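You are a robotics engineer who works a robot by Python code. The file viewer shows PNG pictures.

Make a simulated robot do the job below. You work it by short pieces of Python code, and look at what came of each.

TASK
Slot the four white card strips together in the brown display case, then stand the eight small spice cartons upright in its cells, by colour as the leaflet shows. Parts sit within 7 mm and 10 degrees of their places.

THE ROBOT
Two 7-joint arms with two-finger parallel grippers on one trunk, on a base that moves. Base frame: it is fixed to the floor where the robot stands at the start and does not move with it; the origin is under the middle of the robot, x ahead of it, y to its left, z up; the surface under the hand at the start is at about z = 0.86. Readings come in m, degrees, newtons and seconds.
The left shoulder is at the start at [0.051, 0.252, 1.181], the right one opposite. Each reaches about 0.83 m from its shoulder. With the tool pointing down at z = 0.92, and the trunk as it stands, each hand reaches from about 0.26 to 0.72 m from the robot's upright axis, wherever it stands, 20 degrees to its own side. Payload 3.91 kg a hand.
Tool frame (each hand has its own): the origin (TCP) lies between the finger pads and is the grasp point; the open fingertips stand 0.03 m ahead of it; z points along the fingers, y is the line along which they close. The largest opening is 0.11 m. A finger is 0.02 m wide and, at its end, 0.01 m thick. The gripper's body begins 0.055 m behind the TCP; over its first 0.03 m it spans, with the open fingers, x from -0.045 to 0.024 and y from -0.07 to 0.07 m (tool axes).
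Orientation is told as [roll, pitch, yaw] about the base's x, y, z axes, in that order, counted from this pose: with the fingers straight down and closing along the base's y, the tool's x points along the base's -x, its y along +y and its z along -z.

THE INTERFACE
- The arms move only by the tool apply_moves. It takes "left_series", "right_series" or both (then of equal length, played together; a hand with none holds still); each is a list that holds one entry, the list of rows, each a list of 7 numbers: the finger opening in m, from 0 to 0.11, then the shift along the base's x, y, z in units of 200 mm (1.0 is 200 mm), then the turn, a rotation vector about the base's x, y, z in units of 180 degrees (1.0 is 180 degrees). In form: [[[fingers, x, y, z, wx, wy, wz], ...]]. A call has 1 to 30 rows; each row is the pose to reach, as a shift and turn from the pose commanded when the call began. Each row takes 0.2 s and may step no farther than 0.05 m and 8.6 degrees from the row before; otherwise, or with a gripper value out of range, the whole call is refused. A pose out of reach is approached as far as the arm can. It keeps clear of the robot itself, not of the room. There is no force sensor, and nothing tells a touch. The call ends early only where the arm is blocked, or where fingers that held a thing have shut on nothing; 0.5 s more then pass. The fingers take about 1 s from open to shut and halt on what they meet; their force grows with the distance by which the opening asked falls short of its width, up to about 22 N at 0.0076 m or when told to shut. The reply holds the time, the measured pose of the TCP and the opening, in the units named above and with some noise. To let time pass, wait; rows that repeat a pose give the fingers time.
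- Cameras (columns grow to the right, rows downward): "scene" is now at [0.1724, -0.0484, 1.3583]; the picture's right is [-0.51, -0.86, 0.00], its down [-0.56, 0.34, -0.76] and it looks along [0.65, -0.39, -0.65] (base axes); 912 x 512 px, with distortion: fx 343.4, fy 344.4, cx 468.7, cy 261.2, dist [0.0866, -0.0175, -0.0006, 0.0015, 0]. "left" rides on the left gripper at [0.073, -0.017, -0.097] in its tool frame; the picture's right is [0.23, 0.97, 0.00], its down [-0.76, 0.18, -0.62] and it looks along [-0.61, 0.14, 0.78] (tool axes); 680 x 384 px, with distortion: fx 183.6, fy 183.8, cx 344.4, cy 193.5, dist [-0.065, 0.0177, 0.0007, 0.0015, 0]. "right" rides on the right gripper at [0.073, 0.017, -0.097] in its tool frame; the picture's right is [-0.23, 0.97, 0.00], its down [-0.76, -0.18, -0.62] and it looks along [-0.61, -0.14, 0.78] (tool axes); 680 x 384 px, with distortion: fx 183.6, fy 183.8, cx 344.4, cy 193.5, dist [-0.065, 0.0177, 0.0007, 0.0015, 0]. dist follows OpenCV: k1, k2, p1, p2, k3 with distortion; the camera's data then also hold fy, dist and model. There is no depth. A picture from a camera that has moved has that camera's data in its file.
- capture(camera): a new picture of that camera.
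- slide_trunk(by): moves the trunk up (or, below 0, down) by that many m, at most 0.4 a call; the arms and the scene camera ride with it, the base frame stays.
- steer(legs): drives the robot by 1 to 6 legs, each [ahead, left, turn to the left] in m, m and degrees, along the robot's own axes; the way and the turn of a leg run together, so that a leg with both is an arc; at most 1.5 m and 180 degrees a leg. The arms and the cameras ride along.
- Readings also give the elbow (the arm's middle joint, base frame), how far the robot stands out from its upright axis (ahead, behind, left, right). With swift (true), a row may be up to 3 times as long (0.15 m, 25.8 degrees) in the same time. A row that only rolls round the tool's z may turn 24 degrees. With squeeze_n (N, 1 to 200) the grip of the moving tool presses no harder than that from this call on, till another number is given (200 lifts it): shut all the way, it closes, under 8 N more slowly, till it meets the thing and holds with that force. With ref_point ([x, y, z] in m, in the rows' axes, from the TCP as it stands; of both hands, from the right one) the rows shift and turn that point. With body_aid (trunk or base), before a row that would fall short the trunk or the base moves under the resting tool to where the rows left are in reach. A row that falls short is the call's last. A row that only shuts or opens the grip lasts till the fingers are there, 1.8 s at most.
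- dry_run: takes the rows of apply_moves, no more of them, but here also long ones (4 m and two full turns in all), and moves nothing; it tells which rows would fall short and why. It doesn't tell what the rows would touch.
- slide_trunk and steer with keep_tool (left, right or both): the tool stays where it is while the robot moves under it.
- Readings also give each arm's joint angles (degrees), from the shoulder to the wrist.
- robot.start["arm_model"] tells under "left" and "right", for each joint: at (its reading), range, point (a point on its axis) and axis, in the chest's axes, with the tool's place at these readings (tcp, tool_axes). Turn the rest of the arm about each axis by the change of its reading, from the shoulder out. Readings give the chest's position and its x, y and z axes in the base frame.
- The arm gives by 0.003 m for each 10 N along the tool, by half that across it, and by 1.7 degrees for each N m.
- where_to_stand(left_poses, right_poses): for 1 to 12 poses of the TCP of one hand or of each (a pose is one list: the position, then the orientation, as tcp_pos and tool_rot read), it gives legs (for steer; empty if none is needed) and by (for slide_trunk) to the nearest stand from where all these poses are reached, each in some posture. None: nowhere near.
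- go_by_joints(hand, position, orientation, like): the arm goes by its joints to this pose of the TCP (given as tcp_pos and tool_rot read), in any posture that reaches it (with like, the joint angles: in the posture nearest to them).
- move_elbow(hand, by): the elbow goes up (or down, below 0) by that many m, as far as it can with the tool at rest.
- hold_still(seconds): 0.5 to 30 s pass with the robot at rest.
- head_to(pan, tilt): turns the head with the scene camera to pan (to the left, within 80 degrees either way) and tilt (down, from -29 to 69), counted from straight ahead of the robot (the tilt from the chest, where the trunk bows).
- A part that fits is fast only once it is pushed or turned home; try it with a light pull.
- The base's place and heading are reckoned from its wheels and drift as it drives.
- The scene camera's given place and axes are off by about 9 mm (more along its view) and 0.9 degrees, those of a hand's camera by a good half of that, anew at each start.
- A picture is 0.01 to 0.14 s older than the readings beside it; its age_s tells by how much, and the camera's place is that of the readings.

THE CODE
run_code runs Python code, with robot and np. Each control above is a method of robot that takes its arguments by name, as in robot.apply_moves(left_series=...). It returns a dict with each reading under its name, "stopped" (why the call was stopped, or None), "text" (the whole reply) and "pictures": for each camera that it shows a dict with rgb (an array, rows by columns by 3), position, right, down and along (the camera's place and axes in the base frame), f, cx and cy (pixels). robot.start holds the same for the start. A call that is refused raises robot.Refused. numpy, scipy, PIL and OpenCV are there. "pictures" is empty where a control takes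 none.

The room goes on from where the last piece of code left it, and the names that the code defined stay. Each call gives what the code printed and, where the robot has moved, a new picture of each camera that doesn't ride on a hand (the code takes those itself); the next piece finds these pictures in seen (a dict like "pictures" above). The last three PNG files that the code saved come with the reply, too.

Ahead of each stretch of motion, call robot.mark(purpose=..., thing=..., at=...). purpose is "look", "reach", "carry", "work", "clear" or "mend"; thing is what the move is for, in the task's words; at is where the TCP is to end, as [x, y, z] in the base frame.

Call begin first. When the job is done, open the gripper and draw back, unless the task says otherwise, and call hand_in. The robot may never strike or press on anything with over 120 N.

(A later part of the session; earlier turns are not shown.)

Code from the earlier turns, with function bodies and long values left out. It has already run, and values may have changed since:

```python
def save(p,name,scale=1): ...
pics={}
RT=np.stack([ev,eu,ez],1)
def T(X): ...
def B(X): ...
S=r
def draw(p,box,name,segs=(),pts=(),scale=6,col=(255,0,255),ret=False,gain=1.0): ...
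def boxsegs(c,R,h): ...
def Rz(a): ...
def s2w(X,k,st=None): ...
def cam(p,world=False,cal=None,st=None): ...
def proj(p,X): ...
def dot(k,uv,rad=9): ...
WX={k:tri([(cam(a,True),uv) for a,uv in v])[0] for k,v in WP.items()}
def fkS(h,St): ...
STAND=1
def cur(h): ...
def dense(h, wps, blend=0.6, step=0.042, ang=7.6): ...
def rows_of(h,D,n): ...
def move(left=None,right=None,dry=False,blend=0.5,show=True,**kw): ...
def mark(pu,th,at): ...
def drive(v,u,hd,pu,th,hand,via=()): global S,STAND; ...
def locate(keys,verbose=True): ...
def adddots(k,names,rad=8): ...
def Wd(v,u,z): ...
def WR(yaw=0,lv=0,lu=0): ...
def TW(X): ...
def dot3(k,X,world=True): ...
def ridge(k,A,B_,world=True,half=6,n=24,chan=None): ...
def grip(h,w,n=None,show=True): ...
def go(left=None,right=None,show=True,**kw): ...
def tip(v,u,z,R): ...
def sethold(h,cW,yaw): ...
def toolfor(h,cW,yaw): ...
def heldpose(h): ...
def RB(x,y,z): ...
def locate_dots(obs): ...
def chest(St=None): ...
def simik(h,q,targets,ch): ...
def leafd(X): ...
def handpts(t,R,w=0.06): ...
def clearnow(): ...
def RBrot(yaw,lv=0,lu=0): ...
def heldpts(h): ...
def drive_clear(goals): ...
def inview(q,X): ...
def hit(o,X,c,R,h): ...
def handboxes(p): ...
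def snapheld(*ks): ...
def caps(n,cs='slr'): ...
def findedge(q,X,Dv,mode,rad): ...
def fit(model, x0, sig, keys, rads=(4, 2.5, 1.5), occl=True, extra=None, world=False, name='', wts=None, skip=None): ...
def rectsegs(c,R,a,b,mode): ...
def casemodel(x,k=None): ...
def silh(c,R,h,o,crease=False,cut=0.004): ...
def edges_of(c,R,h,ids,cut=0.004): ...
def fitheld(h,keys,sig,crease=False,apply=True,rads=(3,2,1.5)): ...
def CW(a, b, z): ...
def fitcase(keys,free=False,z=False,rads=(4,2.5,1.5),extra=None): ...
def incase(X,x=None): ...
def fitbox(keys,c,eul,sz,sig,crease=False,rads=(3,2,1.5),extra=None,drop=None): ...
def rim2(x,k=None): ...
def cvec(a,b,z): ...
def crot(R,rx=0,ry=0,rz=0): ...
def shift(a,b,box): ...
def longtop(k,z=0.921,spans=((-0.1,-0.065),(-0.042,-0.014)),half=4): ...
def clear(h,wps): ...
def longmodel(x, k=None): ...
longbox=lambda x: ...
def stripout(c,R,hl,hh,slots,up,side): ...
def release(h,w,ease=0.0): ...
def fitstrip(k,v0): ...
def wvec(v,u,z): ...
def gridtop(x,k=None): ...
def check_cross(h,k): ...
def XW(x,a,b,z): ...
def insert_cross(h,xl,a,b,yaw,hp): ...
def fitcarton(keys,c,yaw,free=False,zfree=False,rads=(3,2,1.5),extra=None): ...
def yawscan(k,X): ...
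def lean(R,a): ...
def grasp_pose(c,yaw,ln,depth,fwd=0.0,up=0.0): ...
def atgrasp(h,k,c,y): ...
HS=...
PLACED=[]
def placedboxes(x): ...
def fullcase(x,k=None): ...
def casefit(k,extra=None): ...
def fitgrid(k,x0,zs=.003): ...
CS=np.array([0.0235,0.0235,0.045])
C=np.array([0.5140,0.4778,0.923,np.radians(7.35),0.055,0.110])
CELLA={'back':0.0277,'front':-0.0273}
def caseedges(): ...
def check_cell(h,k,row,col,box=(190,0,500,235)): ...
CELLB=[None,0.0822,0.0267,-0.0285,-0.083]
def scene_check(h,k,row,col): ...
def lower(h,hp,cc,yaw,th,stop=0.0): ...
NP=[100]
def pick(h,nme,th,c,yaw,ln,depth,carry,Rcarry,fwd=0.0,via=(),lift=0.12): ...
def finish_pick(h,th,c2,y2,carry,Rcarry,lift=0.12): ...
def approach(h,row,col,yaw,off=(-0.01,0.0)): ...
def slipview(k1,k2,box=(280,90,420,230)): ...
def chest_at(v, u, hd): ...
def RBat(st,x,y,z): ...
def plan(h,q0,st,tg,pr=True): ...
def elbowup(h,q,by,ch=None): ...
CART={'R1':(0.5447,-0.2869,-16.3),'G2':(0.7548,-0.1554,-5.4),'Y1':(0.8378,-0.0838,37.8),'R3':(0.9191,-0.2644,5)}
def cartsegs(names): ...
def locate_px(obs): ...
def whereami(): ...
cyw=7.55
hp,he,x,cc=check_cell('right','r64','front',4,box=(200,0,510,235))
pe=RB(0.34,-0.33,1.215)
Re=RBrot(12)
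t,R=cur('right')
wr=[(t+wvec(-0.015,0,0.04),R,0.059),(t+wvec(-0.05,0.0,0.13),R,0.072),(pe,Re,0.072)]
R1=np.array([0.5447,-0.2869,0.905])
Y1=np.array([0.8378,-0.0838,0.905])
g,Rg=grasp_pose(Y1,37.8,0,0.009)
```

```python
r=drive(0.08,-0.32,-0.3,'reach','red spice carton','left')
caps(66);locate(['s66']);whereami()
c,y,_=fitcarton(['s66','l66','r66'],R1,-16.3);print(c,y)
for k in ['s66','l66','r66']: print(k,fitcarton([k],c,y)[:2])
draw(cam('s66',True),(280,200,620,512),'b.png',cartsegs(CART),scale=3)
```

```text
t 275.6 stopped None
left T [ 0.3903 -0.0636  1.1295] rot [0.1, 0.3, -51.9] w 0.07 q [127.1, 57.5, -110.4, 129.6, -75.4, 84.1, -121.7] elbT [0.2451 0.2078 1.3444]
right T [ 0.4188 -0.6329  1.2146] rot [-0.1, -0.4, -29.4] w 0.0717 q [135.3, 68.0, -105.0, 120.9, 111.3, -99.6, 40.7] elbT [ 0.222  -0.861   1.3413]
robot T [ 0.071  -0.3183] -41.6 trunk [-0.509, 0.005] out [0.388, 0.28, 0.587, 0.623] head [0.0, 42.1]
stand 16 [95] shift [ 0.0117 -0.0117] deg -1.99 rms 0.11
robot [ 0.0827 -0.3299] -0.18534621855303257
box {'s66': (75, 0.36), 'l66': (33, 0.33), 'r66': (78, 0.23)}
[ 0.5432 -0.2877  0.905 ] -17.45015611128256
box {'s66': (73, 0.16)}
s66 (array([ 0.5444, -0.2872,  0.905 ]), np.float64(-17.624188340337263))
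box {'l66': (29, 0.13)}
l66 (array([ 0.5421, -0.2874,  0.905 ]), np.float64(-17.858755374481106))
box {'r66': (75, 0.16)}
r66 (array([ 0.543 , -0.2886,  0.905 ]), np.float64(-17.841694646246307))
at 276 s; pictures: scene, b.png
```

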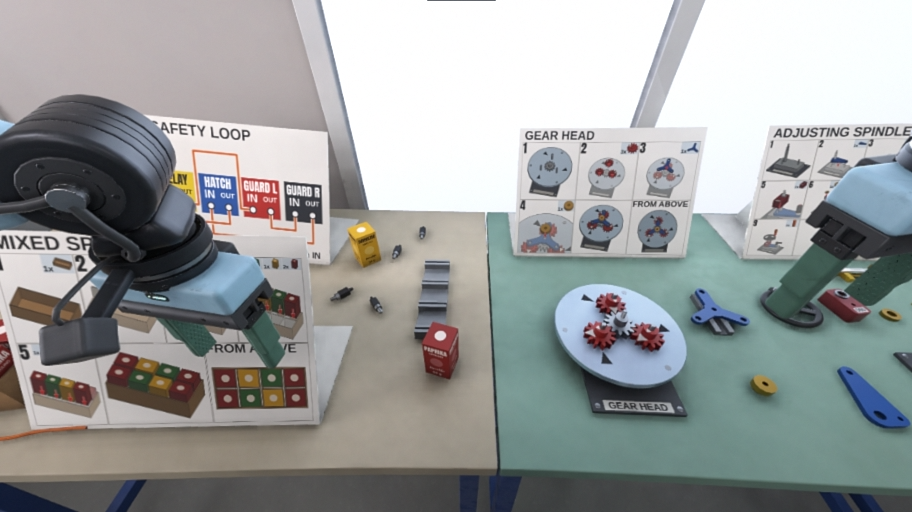

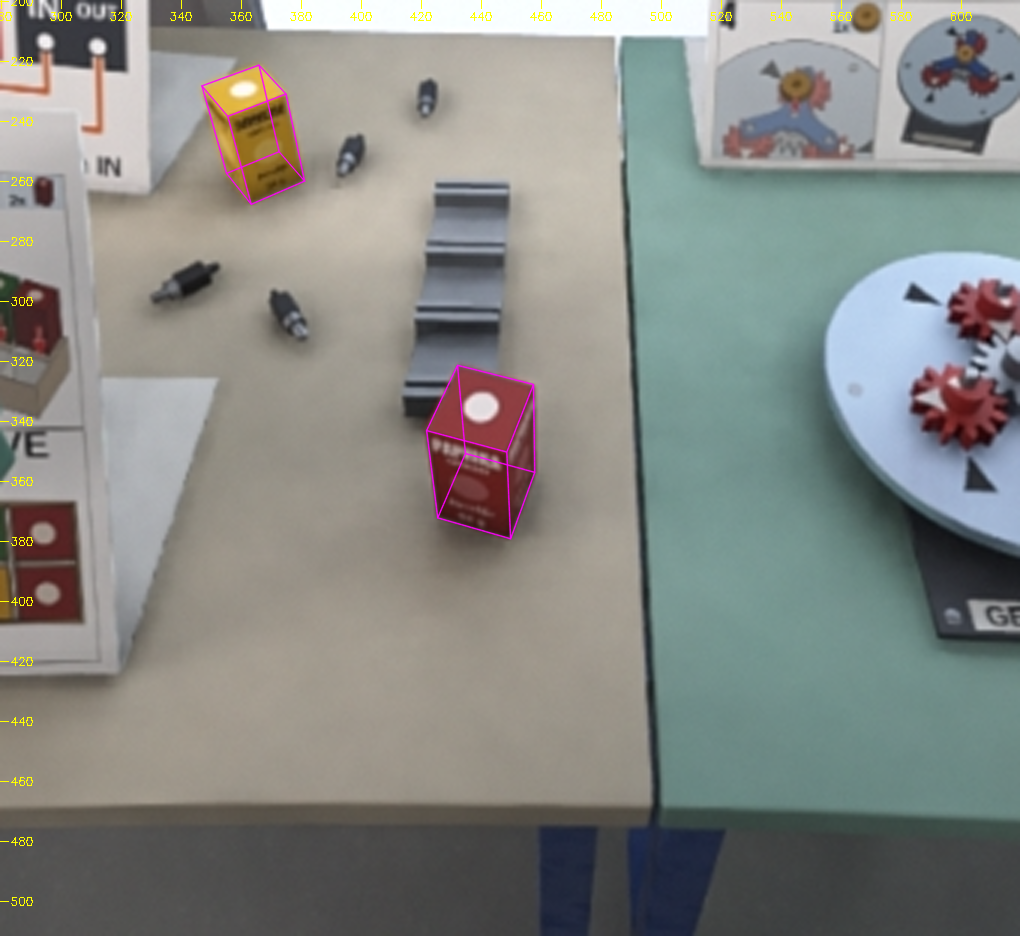

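```python
cR=np.array([0.5435,-0.2875,0.905]);yR=-17.7
g,R=grasp_pose(cR,yR,0,0.009)
wp=[(g-R[:,2]*0.07,R),(g,R,None,.55)]
assert clear('left',wp)>0.04
mark('reach','red spice carton',g);go(left=wp,show=False);clearnow()
caps(67)
c2,y2,a=atgrasp('left','l67',cR,yR);save(a,'a.png',1.5)
t,R=cur('left');w=S['left_width']
sg=[(s2w(t+R@[-.01,s*w/2,.03],STAND),s2w(t+R@[.01,s*w/2,.03],STAND)) for s in(-1,1)]+boxsegs(B(c2),RT@Rz(np.radians(y2)),CS)
uv=proj(cam('s67',True),B(c2))[0].astype(int)
draw(cam('s67',True),(uv[0]-60,uv[1]-70,uv[0]+60,uv[1]+40),'b.png',sg,scale=8)
uv=proj(cam('r67',True),B(c2))[0].astype(int)
draw(cam('r67',True),(uv[0]-70,max(0,uv[1]-60),uv[0]+90,uv[1]+60),'c.png',sg,scale=8)
```

```text
left leaflet clearance arm 0.082 (end 0.082) hand 0.063 (end 0.121) q [ 103.   14. -113.   86.  -84.   68. -127.] elbow [ 0.4211 -0.0264  1.2711]
{"left joints allow a turn about the tool's z of": [40.0, -310.0]}
left now arm 0.080 hand 0.119
right now arm 0.581 hand 0.520
box {'l67': (60, 0.09)}
left [ 0.5445 -0.2873  0.9056] -17.4601048820498 in tool mm [-1.1919 -1.4582 65.7001]
at 278 s; pictures: scene, a.png, b.png, c.png
```

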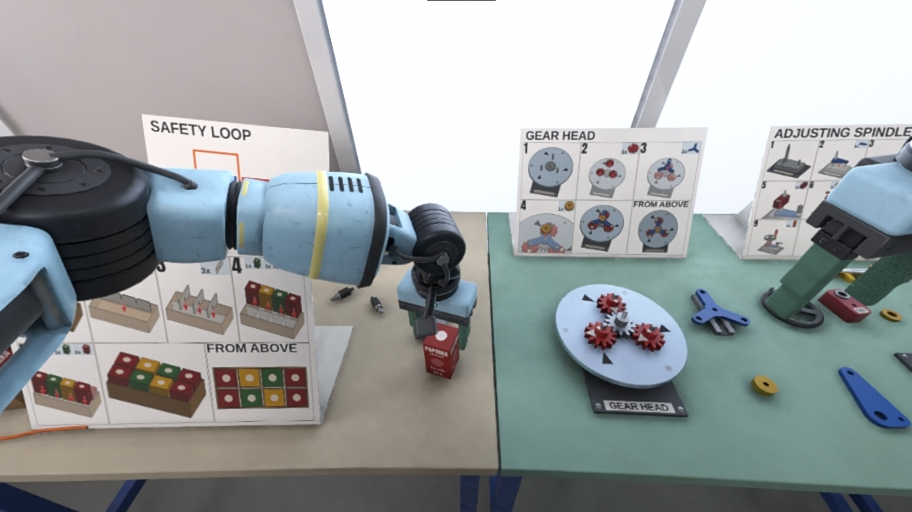

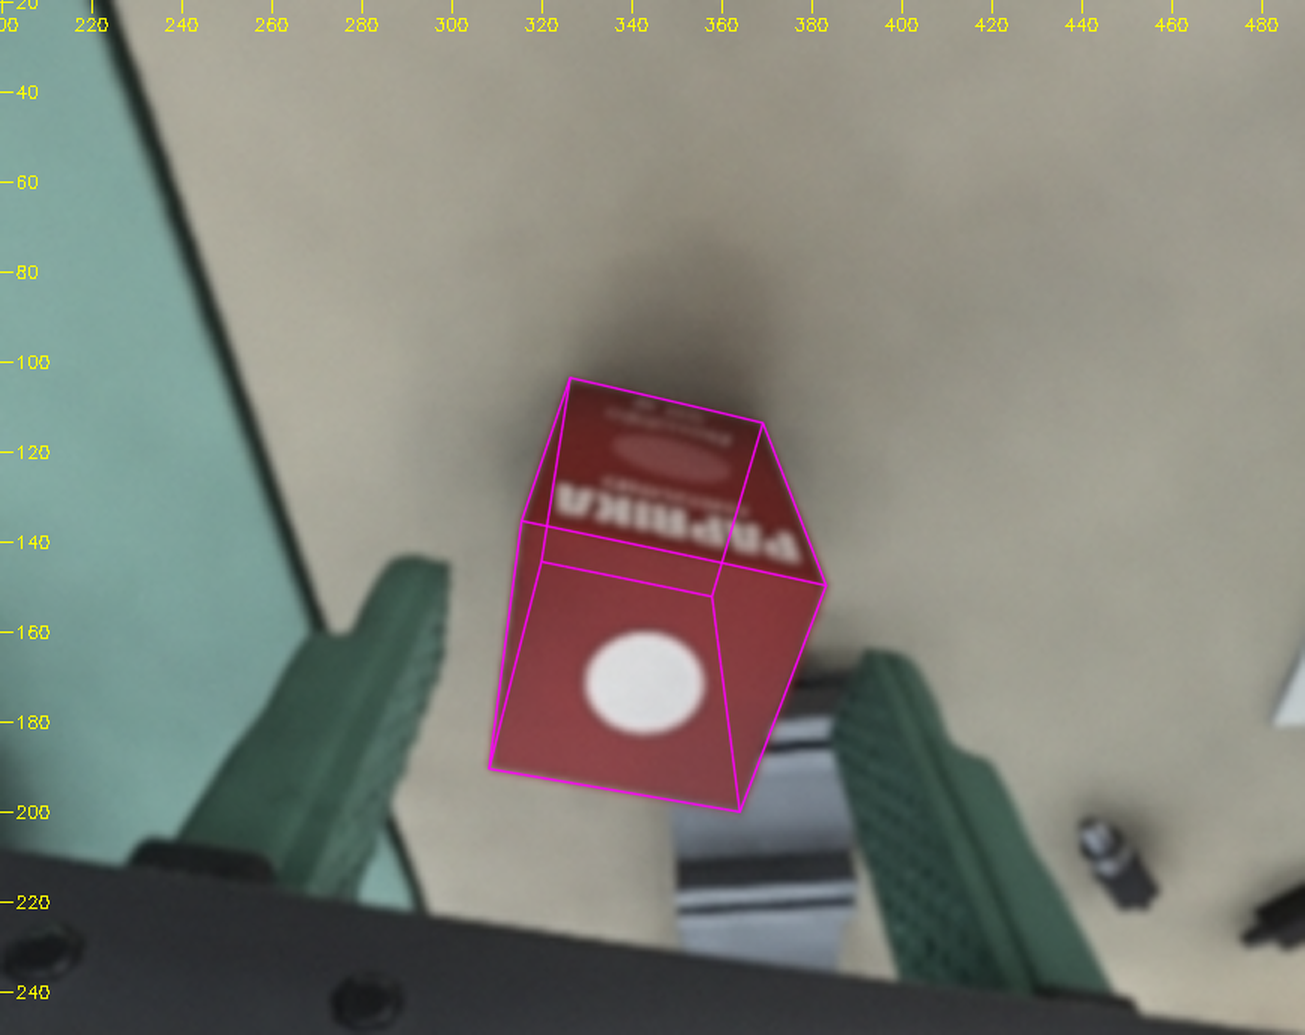

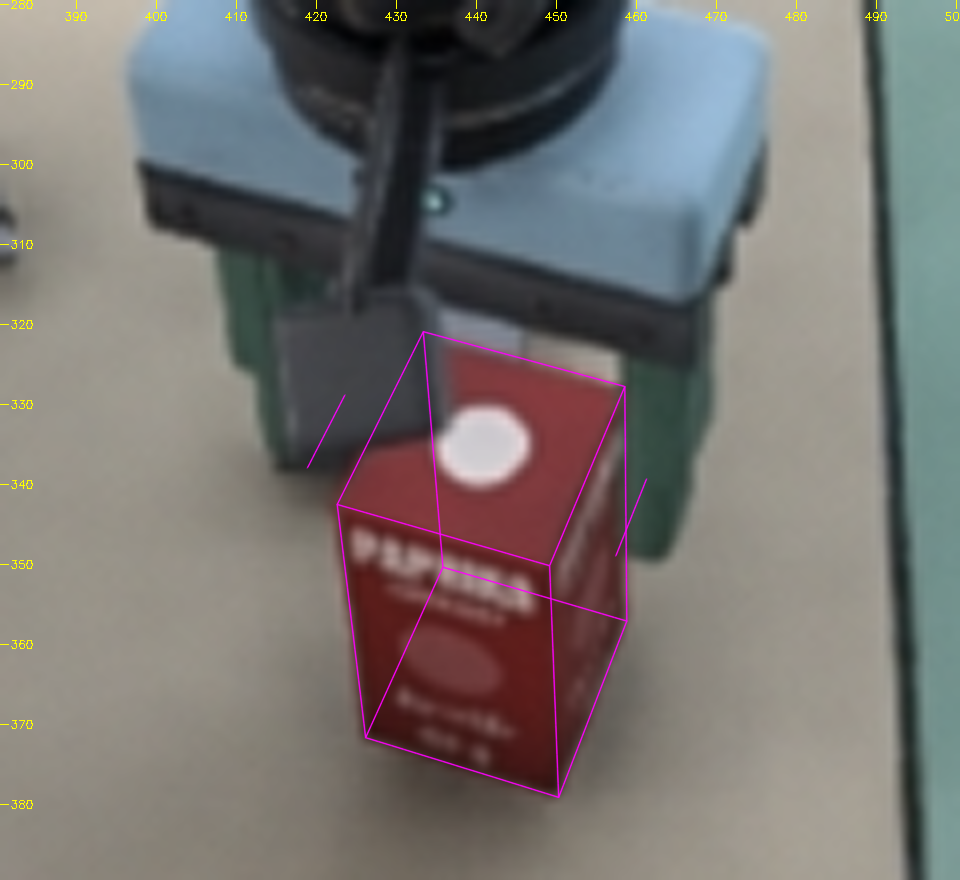

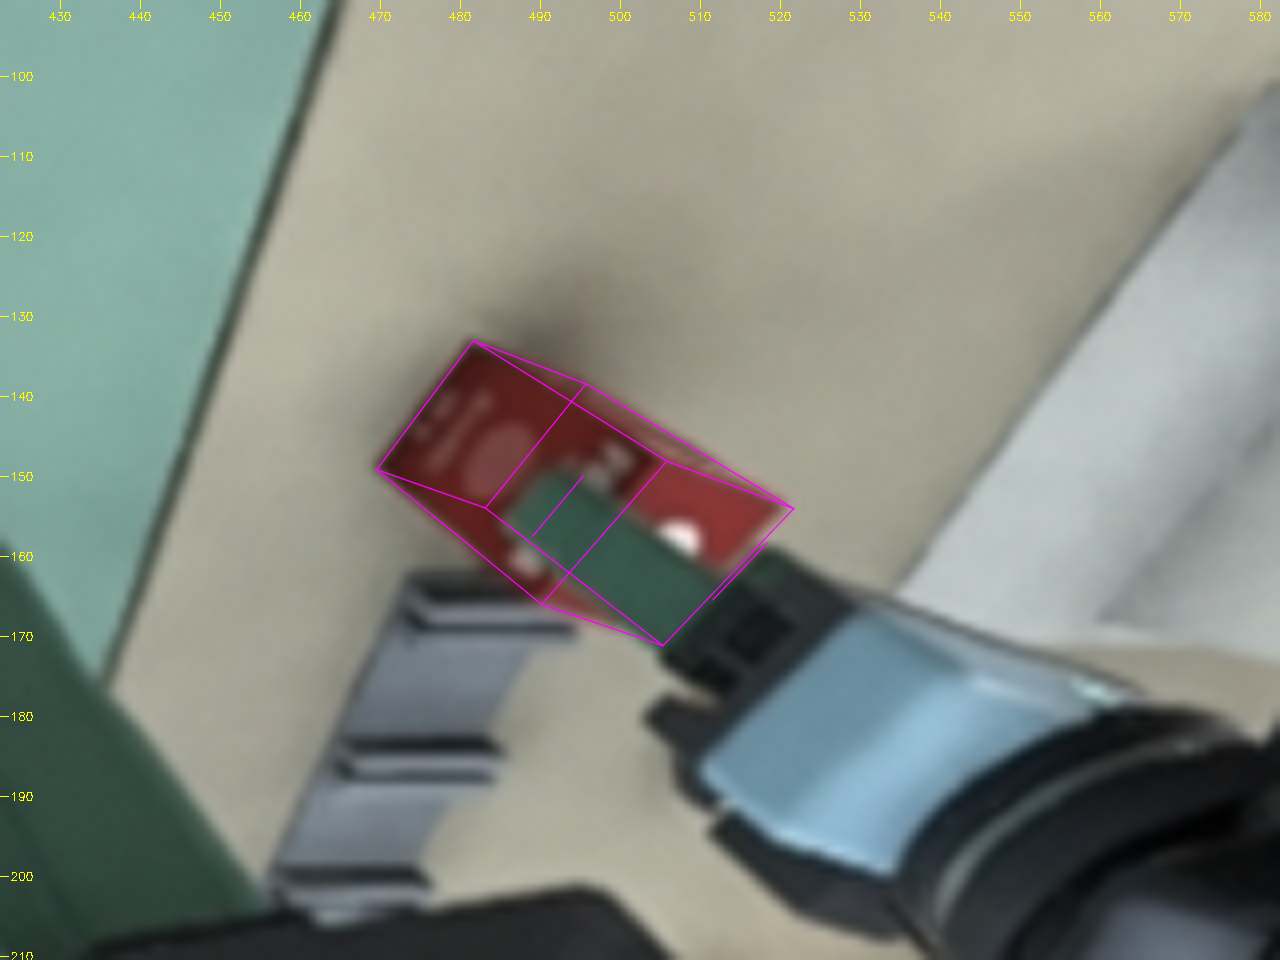

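```python
finish_pick('left','red spice carton',c2,y2,RB(0.31,0.26,1.15),RBrot(cyw),lift=0.09)
del CART['R1']
slipview('l67','l'+str(NP[0]),(280,80,420,230))
print(S['left_joint angles'])
drive_clear([(0.19,0.02,24.7)])
```

```text
left width 0.0474 stopped None [ 0.5433 -0.2857  0.97  ] [-0.1, -0.1, -58.9] t 280.0
left leaflet clearance arm 0.086 (end 0.226) hand 0.046 (end 0.100) q [ 131.   62. -109.  132.  -72.   87. -105.] elbow [0.2509 0.203  1.3458]
{"left joints allow a turn about the tool's z of": [70.0, -280.0]}
width 0.047
held left {'l109': (56, 0.1)}
  d mm [ 0.1804  0.6362 -2.85  ] deg [-0.431  -0.2867 -0.4531] size [0.0235 0.0235 0.045 ]
  in tool [-1.6275 -0.3912 67.249 ] [ 179.6694    0.1877 -179.5729]
[130.5, 61.7, -108.9, 132.4, -72.4, 87.5, -104.9]
drive: leaflet clearance 0.058, table leg 0.295
at 283 s; pictures: scene, b.png
```

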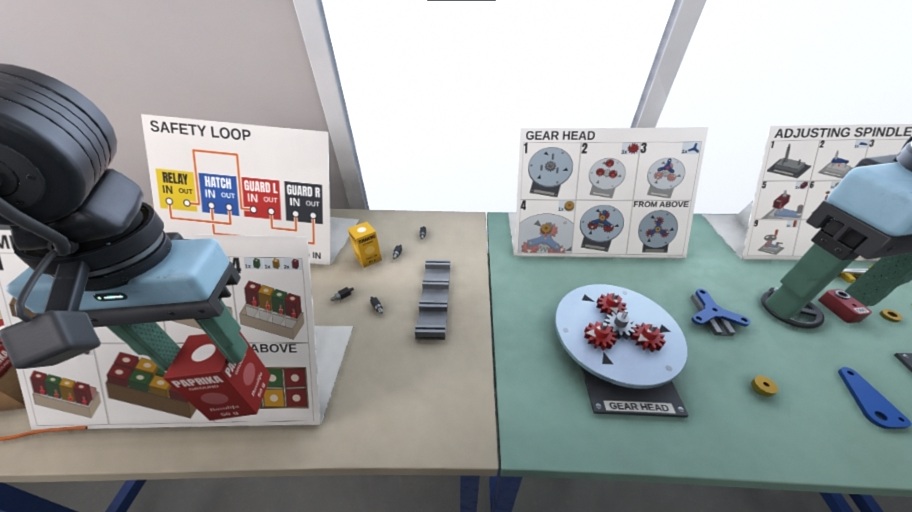

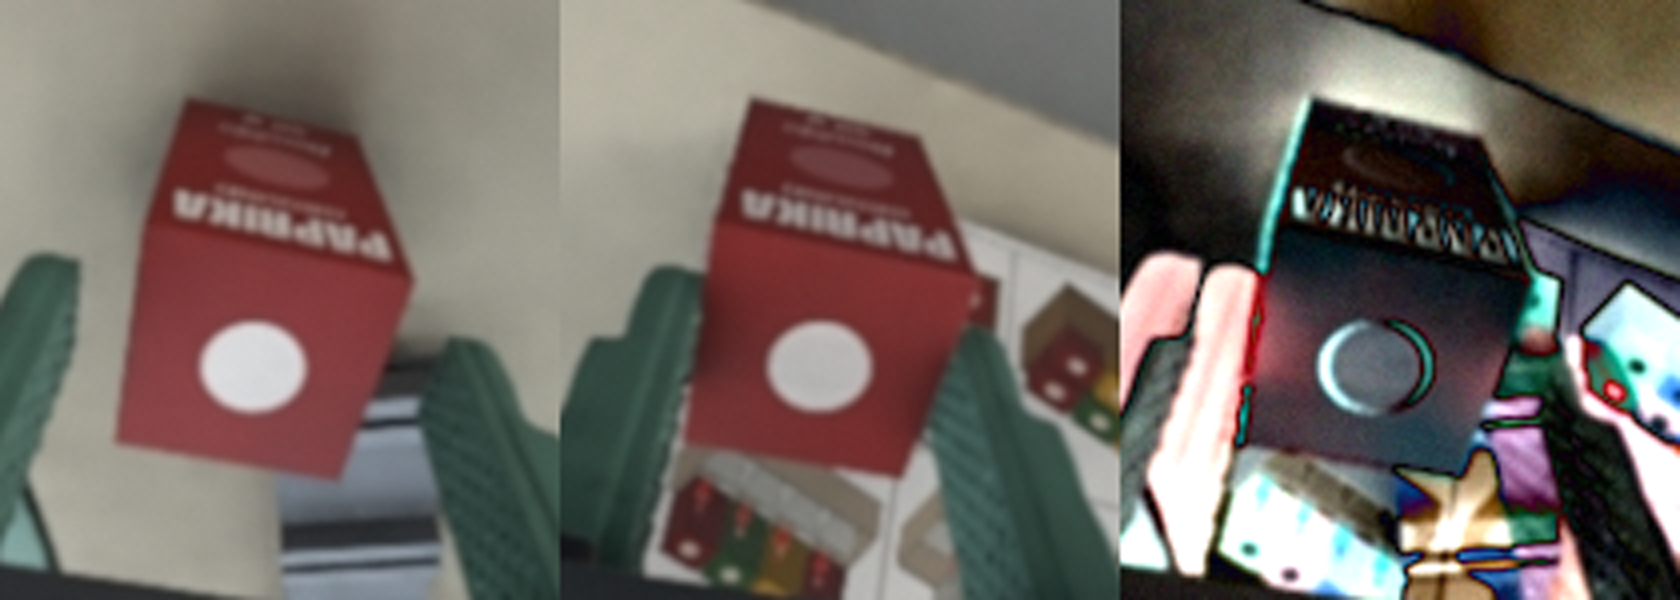

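```python
import time
time.sleep(2.2)
caps(68)
print(pics['l109']['S']['time_s'],pics['l68']['S']['time_s'],pics['l68']['S']['left_width'])
fitheld('left',['l68'],HS,crease=True,apply=False)
for k in ['l67','l109','l68']: print(k,dot(k,(344,171),rad=20))
slipview('l109','l68',(280,80,420,230))
```

```text
282.8 282.8 0.047
held left {'l68': (55, 0.1)}
  d mm [ 0.0005 -0.0194 -0.003 ] deg [-0.0119 -0.0069 -0.0818] size [0.0235 0.0235 0.045 ]
l67 [342.7563 171.3043]
l109 [344.4036 171.1236]
l68 [344.4069 171.1143]
at 283 s; pictures: b.png
```

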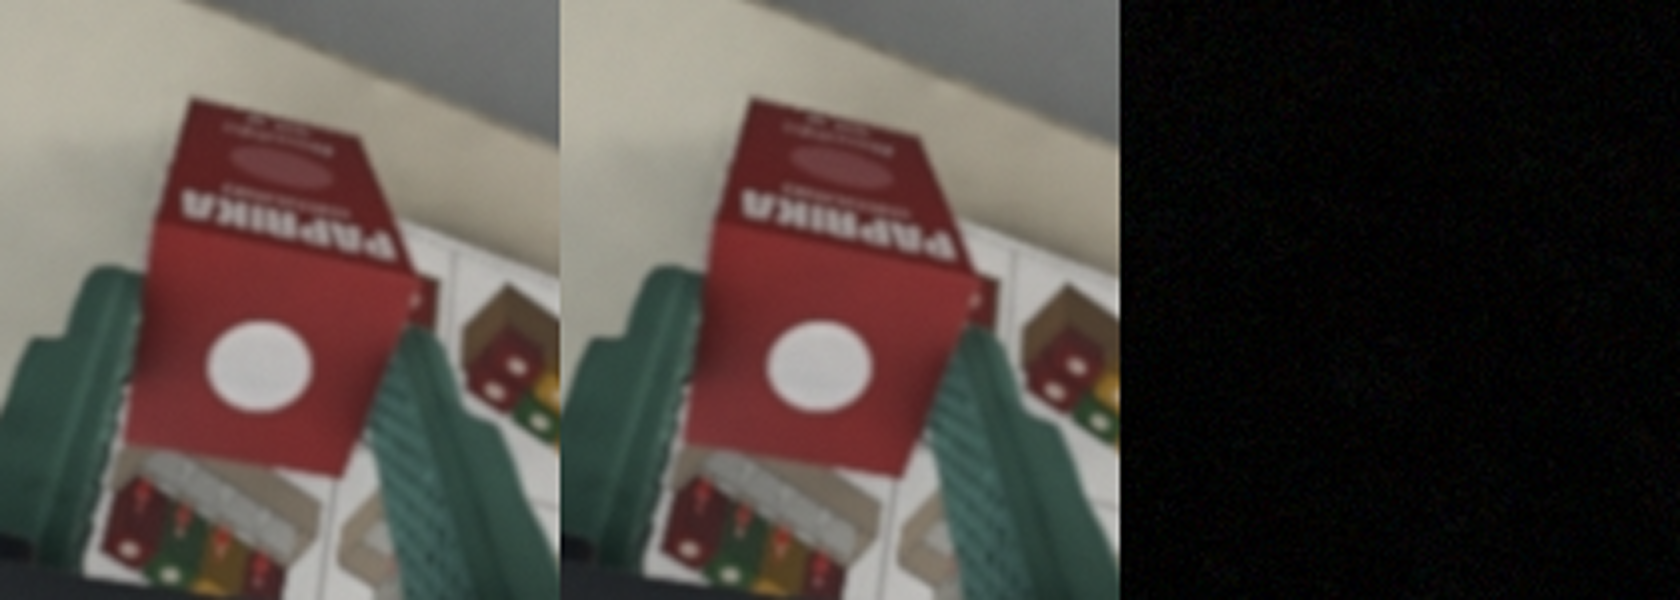

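```python
drive_clear([(0.175,0.02,24.7)])
r=drive(0.175,0.02,24.7,'reach','yellow spice carton','right')
caps(69);locate(['s69']);whereami()
print(dot('l69',(344,171),rad=20),S['left_width'])
c,y,_=fitcarton(['r69'],Y1,37.8);print(c,y)
print(dot3('s69',WX['Y1']),T(dot3('s69',WX['Y1'])[1]),T(dot3('r69',WX['Y1'])[1]))
draw(cam('r69',True),(160,20,500,240),'a.png',cartsegs(CART),scale=4)
g,R=grasp_pose(Y1,37.8,0,0.01)
wp=[(g-R[:,2]*0.07,R),(g,R,None,.55)];clear('right',wp);move(None,wp,dry=True)
```

```text
drive: leaflet clearance 0.055, table leg 0.301
t 286.4 stopped None
left T [0.3104 0.4015 1.1507] rot [0.2, 0.1, -8.8] w 0.047 q [130.5, 61.6, -108.9, 132.3, -72.5, 87.5, -104.9] elbT [0.0606 0.5774 1.3438]
right T [ 0.6009 -0.1057  1.2149] rot [-0.2, -0.4, -4.0] w 0.0717 q [135.4, 68.0, -105.0, 120.9, 111.4, -99.7, 40.7] elbT [ 0.5222 -0.3997  1.3414]
robot T [0.1537 0.0302] -16.3 trunk [-0.509, 0.005] out [0.388, 0.28, 0.599, 0.622] head [0.0, 42.1]
stand 17 [187] shift [ 0.0243 -0.0092] deg -2.35 rms 0.1
robot [0.178 0.021] 24.75134726526148
[344.2479 171.3571] 0.047
box {'r69': (88, 0.11)}
[ 0.8366 -0.0847  0.905 ] 38.007652814563954
(array([666.0523, 297.7687]), array([ 0.5515, -0.6363,  0.9501]), np.float64(18.2796554404462)) [ 0.8379 -0.0834  0.9501] [ 0.8369 -0.0847  0.9501]
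right leaflet clearance arm 0.076 (end 0.076) hand 0.039 (end 0.039) q [ 100.   42. -113.   66.  101.  -71.    9.] elbow [ 0.6149 -0.2755  1.2539]
12 rows: every row is in reach
at 286 s; pictures: scene, a.png
```

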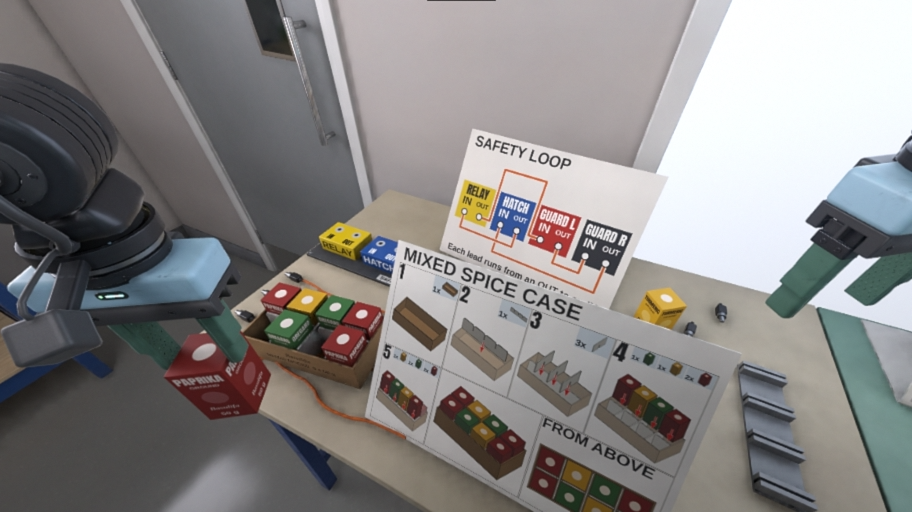

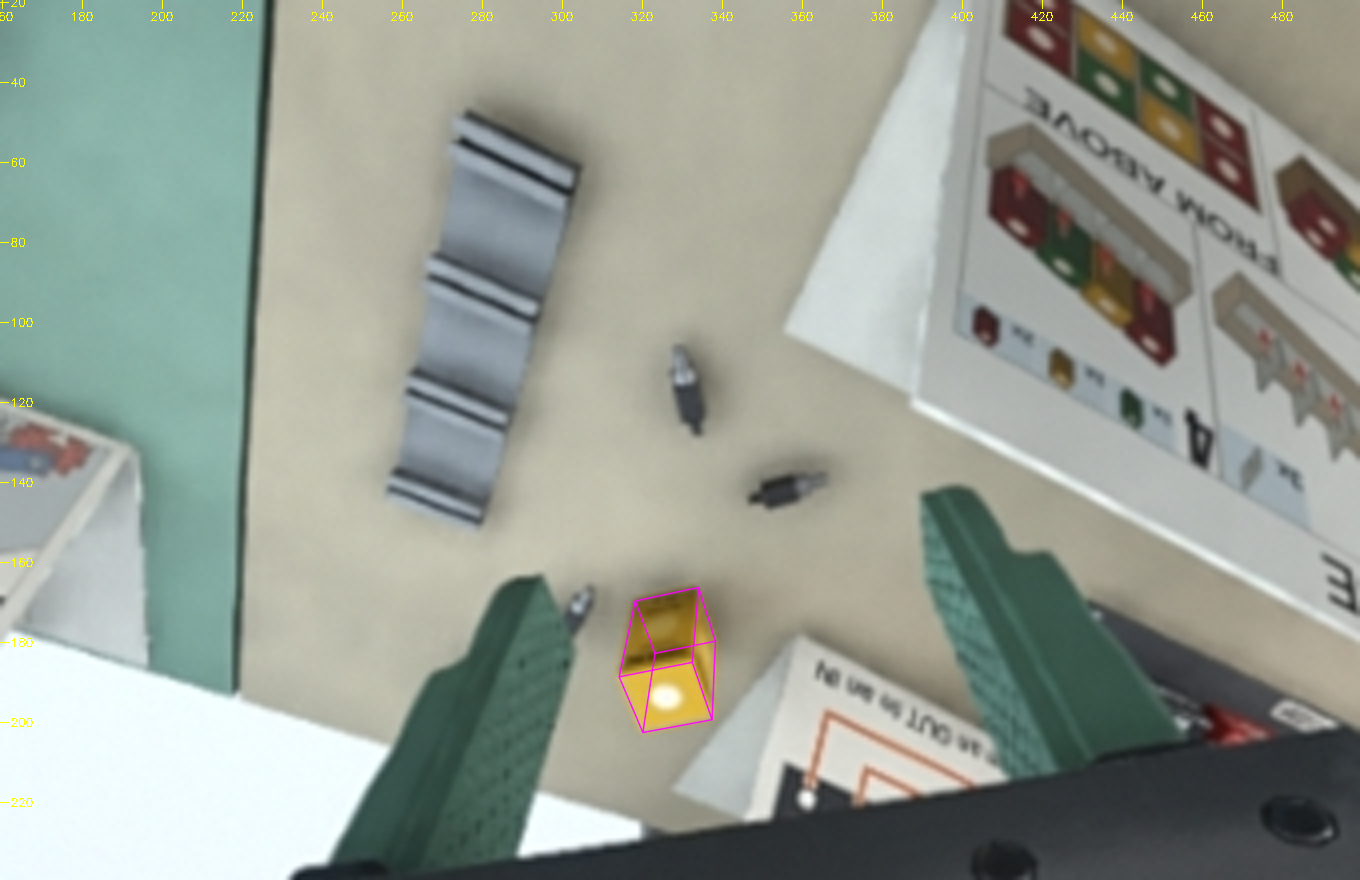

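```python
cY=np.array([0.8372,-0.0843,0.905])
pick('right','Y1','yellow spice carton',cY,38.0,0,0.0095,RB(0.38,-0.27,1.29),RBrot(cyw),lift=0.2)
print(S['right_joint angles'])
slipview('r'+str(NP[0]-1),'r'+str(NP[0]),(270,80,410,230))
drive_clear([(0.085,0.53,-0.3)])
```

```text
right leaflet clearance arm 0.077 (end 0.077) hand 0.040 (end 0.040) q [ 100.   42. -113.   66.  101.  -71.    9.] elbow [ 0.6147 -0.2765  1.2543]
{"right joints allow a turn about the tool's z of": [160.0, -180.0]}
left now arm 0.265 hand 0.182
right now arm 0.077 hand 0.041
box {'r110': (67, 0.1)}
right [ 0.8366 -0.0848  0.9047] 37.898581835440126 in tool mm [ 0.6011  0.0725 66.6959]
right width 0.0474 stopped None [ 0.8367 -0.0846  0.9713] [0.1, 0.1, -3.0] t 291.0
right leaflet clearance arm 0.084 (end 0.252) hand 0.030 (end 0.053) q [ 137.   52. -101.  105.  118. -103.   47.] elbow [ 0.5545 -0.3504  1.395 ]
{"right joints allow a turn about the tool's z of": [140.0, -220.0]}
width 0.0473
held right {'r111': (56, 0.09)}
  d mm [ 0.2087 -0.1081 -0.3203] deg [-0.1444 -0.1735  0.2049] size [0.0235 0.0235 0.045 ]
  in tool [-0.1227 -0.3099 66.9142] [179.7552   0.2731 179.9472]
[139.4, 52.2, -102.9, 105.9, 118.9, -102.4, 46.4]
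drive: leaflet clearance 0.050, table leg 0.353
at 294 s; pictures: scene, a.png, b.png
```

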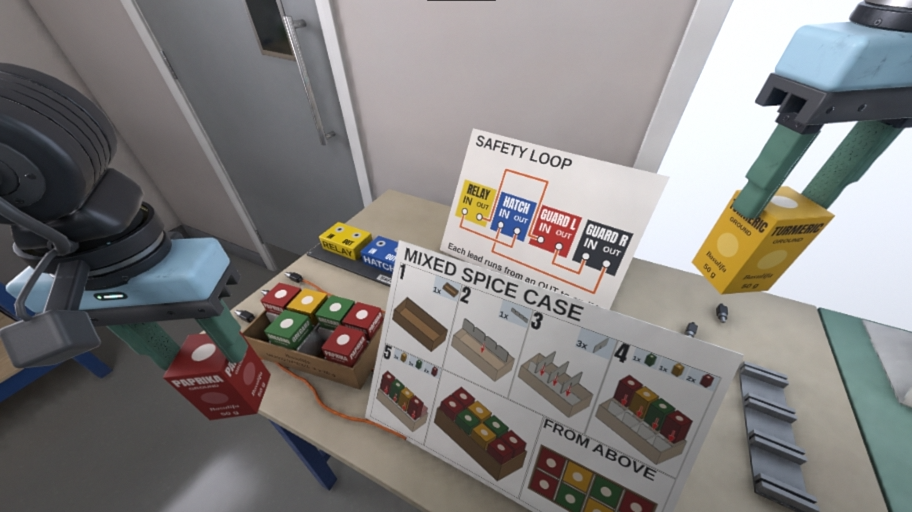

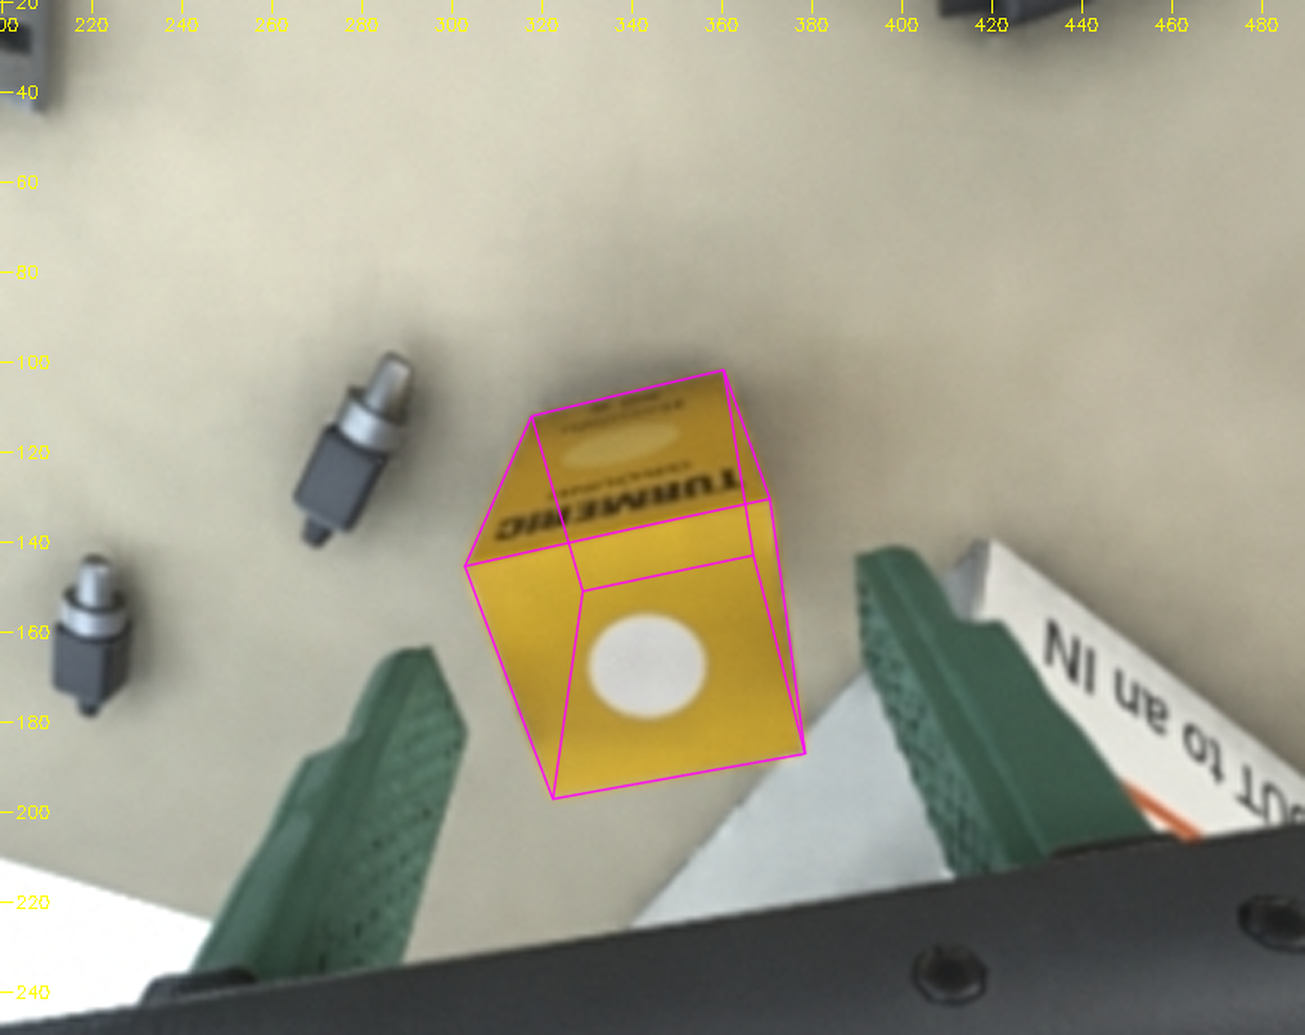

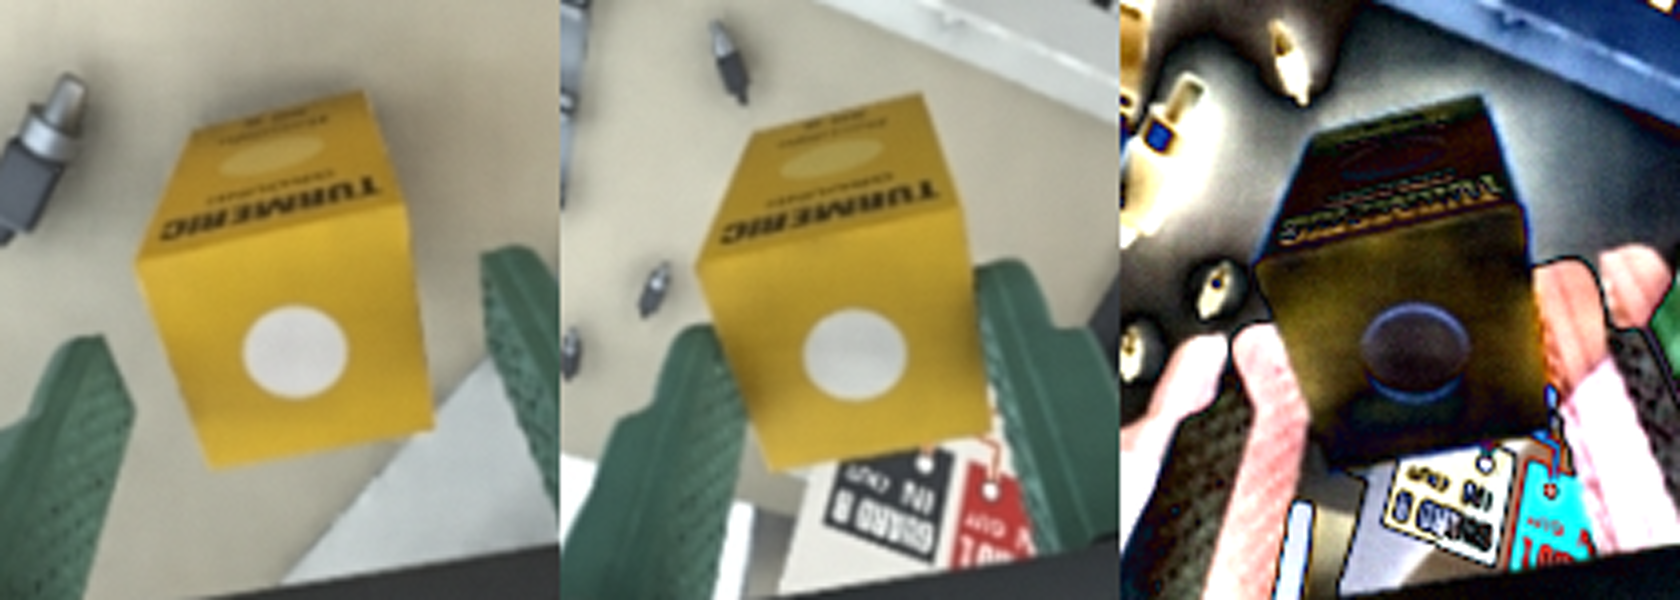

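```python
del CART['Y1']
r=drive(0.085,0.53,-0.3,'carry','red and yellow spice cartons','left')
caps(70);locate(['s70']);whereami()
print(fitcase(['s70'],extra=placedboxes),C)
fitheld('left',['l70'],HS,crease=True);fitheld('right',['r70'],HS,crease=True)
wl=approach('left','front',1,cyw,(-.012,.02));print(clear('left',wl),move(wl,None,dry=True))
wr=approach('right','front',3,cyw,(-.015,-.01));print(clear('right',wr),move(None,wr,dry=True))
```

```text
t 299.3 stopped None
left T [0.3397 0.7996 1.1504] rot [0.1, 0.1, -34.0] w 0.047 q [130.6, 61.6, -108.9, 132.3, -72.4, 87.5, -104.8] elbT [0.1877 1.0692 1.3459]
right T [0.4278 0.2711 1.288 ] rot [-0.1, -0.1, -34.3] w 0.0473 q [139.2, 52.2, -102.9, 105.8, 118.9, -102.3, 46.7] elbT [0.2384 0.0424 1.3986]
robot T [0.0374 0.5307] -41.6 trunk [-0.509, 0.005] out [0.432, 0.28, 0.599, 0.571] head [0.0, 42.1]
stand 18 [186] shift [0.0429 0.0028] deg -2.24 rms 0.13
robot [0.0803 0.5335] -0.44305561173055175
case {'s70': (57, 0.14)}
[0.5149 0.4784 0.923  0.1328 0.055  0.11  ] [0.515  0.478  0.923  0.1318 0.055  0.11  ]
held left {'l70': (52, 0.09)}
  d mm [-0.2053 -0.1238  0.9338] deg [-0.0185 -0.0553 -0.0965] size [0.0235 0.0235 0.045 ]
  in tool [-1.4183 -0.508  66.3151] [ 179.6513    0.2435 -179.4767]
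held right {'r70': (55, 0.2)}
  d mm [-0.1775  0.0645  0.6125] deg [ 0.0044 -0.2389  0.1739] size [0.0235 0.0235 0.045 ]
  in tool [ 0.0578 -0.243  66.3029] [179.7584   0.5113 179.7723]
left leaflet clearance arm 0.220 (end 0.220) hand 0.186 (end 0.186) q [ 113.   15. -111.  101.  -79.   71.  -89.] elbow [0.411  0.8414 1.3276]
12 rows: every row is in reach
0.1860721365988502 True
right leaflet clearance arm 0.116 (end 0.116) hand 0.056 (end 0.075) q [ 114.   24. -113.  104.  101.  -71.   68.] elbow [0.3929 0.1709 1.3282]
12 rows: every row is in reach
0.05559932388419271 True
at 299 s; pictures: scene
```

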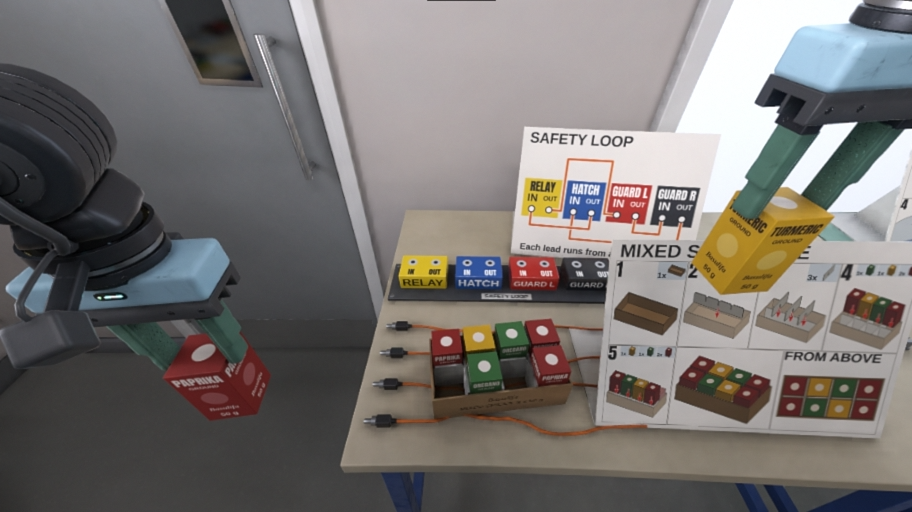

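```python
mark('carry','red spice carton',wl[-1][0])
go(left=wl,show=False)
caps(71)
hp,he,x,cc=check_cell('left','l71','front',1,box=(130,0,440,235))
scene_check('left','s71','front',1)
print(dot('l70',(344,171),rad=20),dot('l71',(344,171),rad=20))
```

```text
{"left joints allow a turn about the tool's z of": [80.0, -290.0]}
 {'l71': (73, 0.14)}
 {'l71': (72, 0.09)}
l71 [0.5156 0.4719 0.9209] 7.54 [  0.6  54.1  -0.9 -56. ]
=> carton foot off cell mm [ 1.4  5.6 70.1] rot [ 0.1 -0.1  7.5]
case {'s71': (47, 0.07)}
box {'s71': (11, 0.16)}
=> scene: off cell mm [ 1.6 -1.2]
[344.4511 171.1093] [344.4312 171.1624]
at 302 s; pictures: scene, a.png
```

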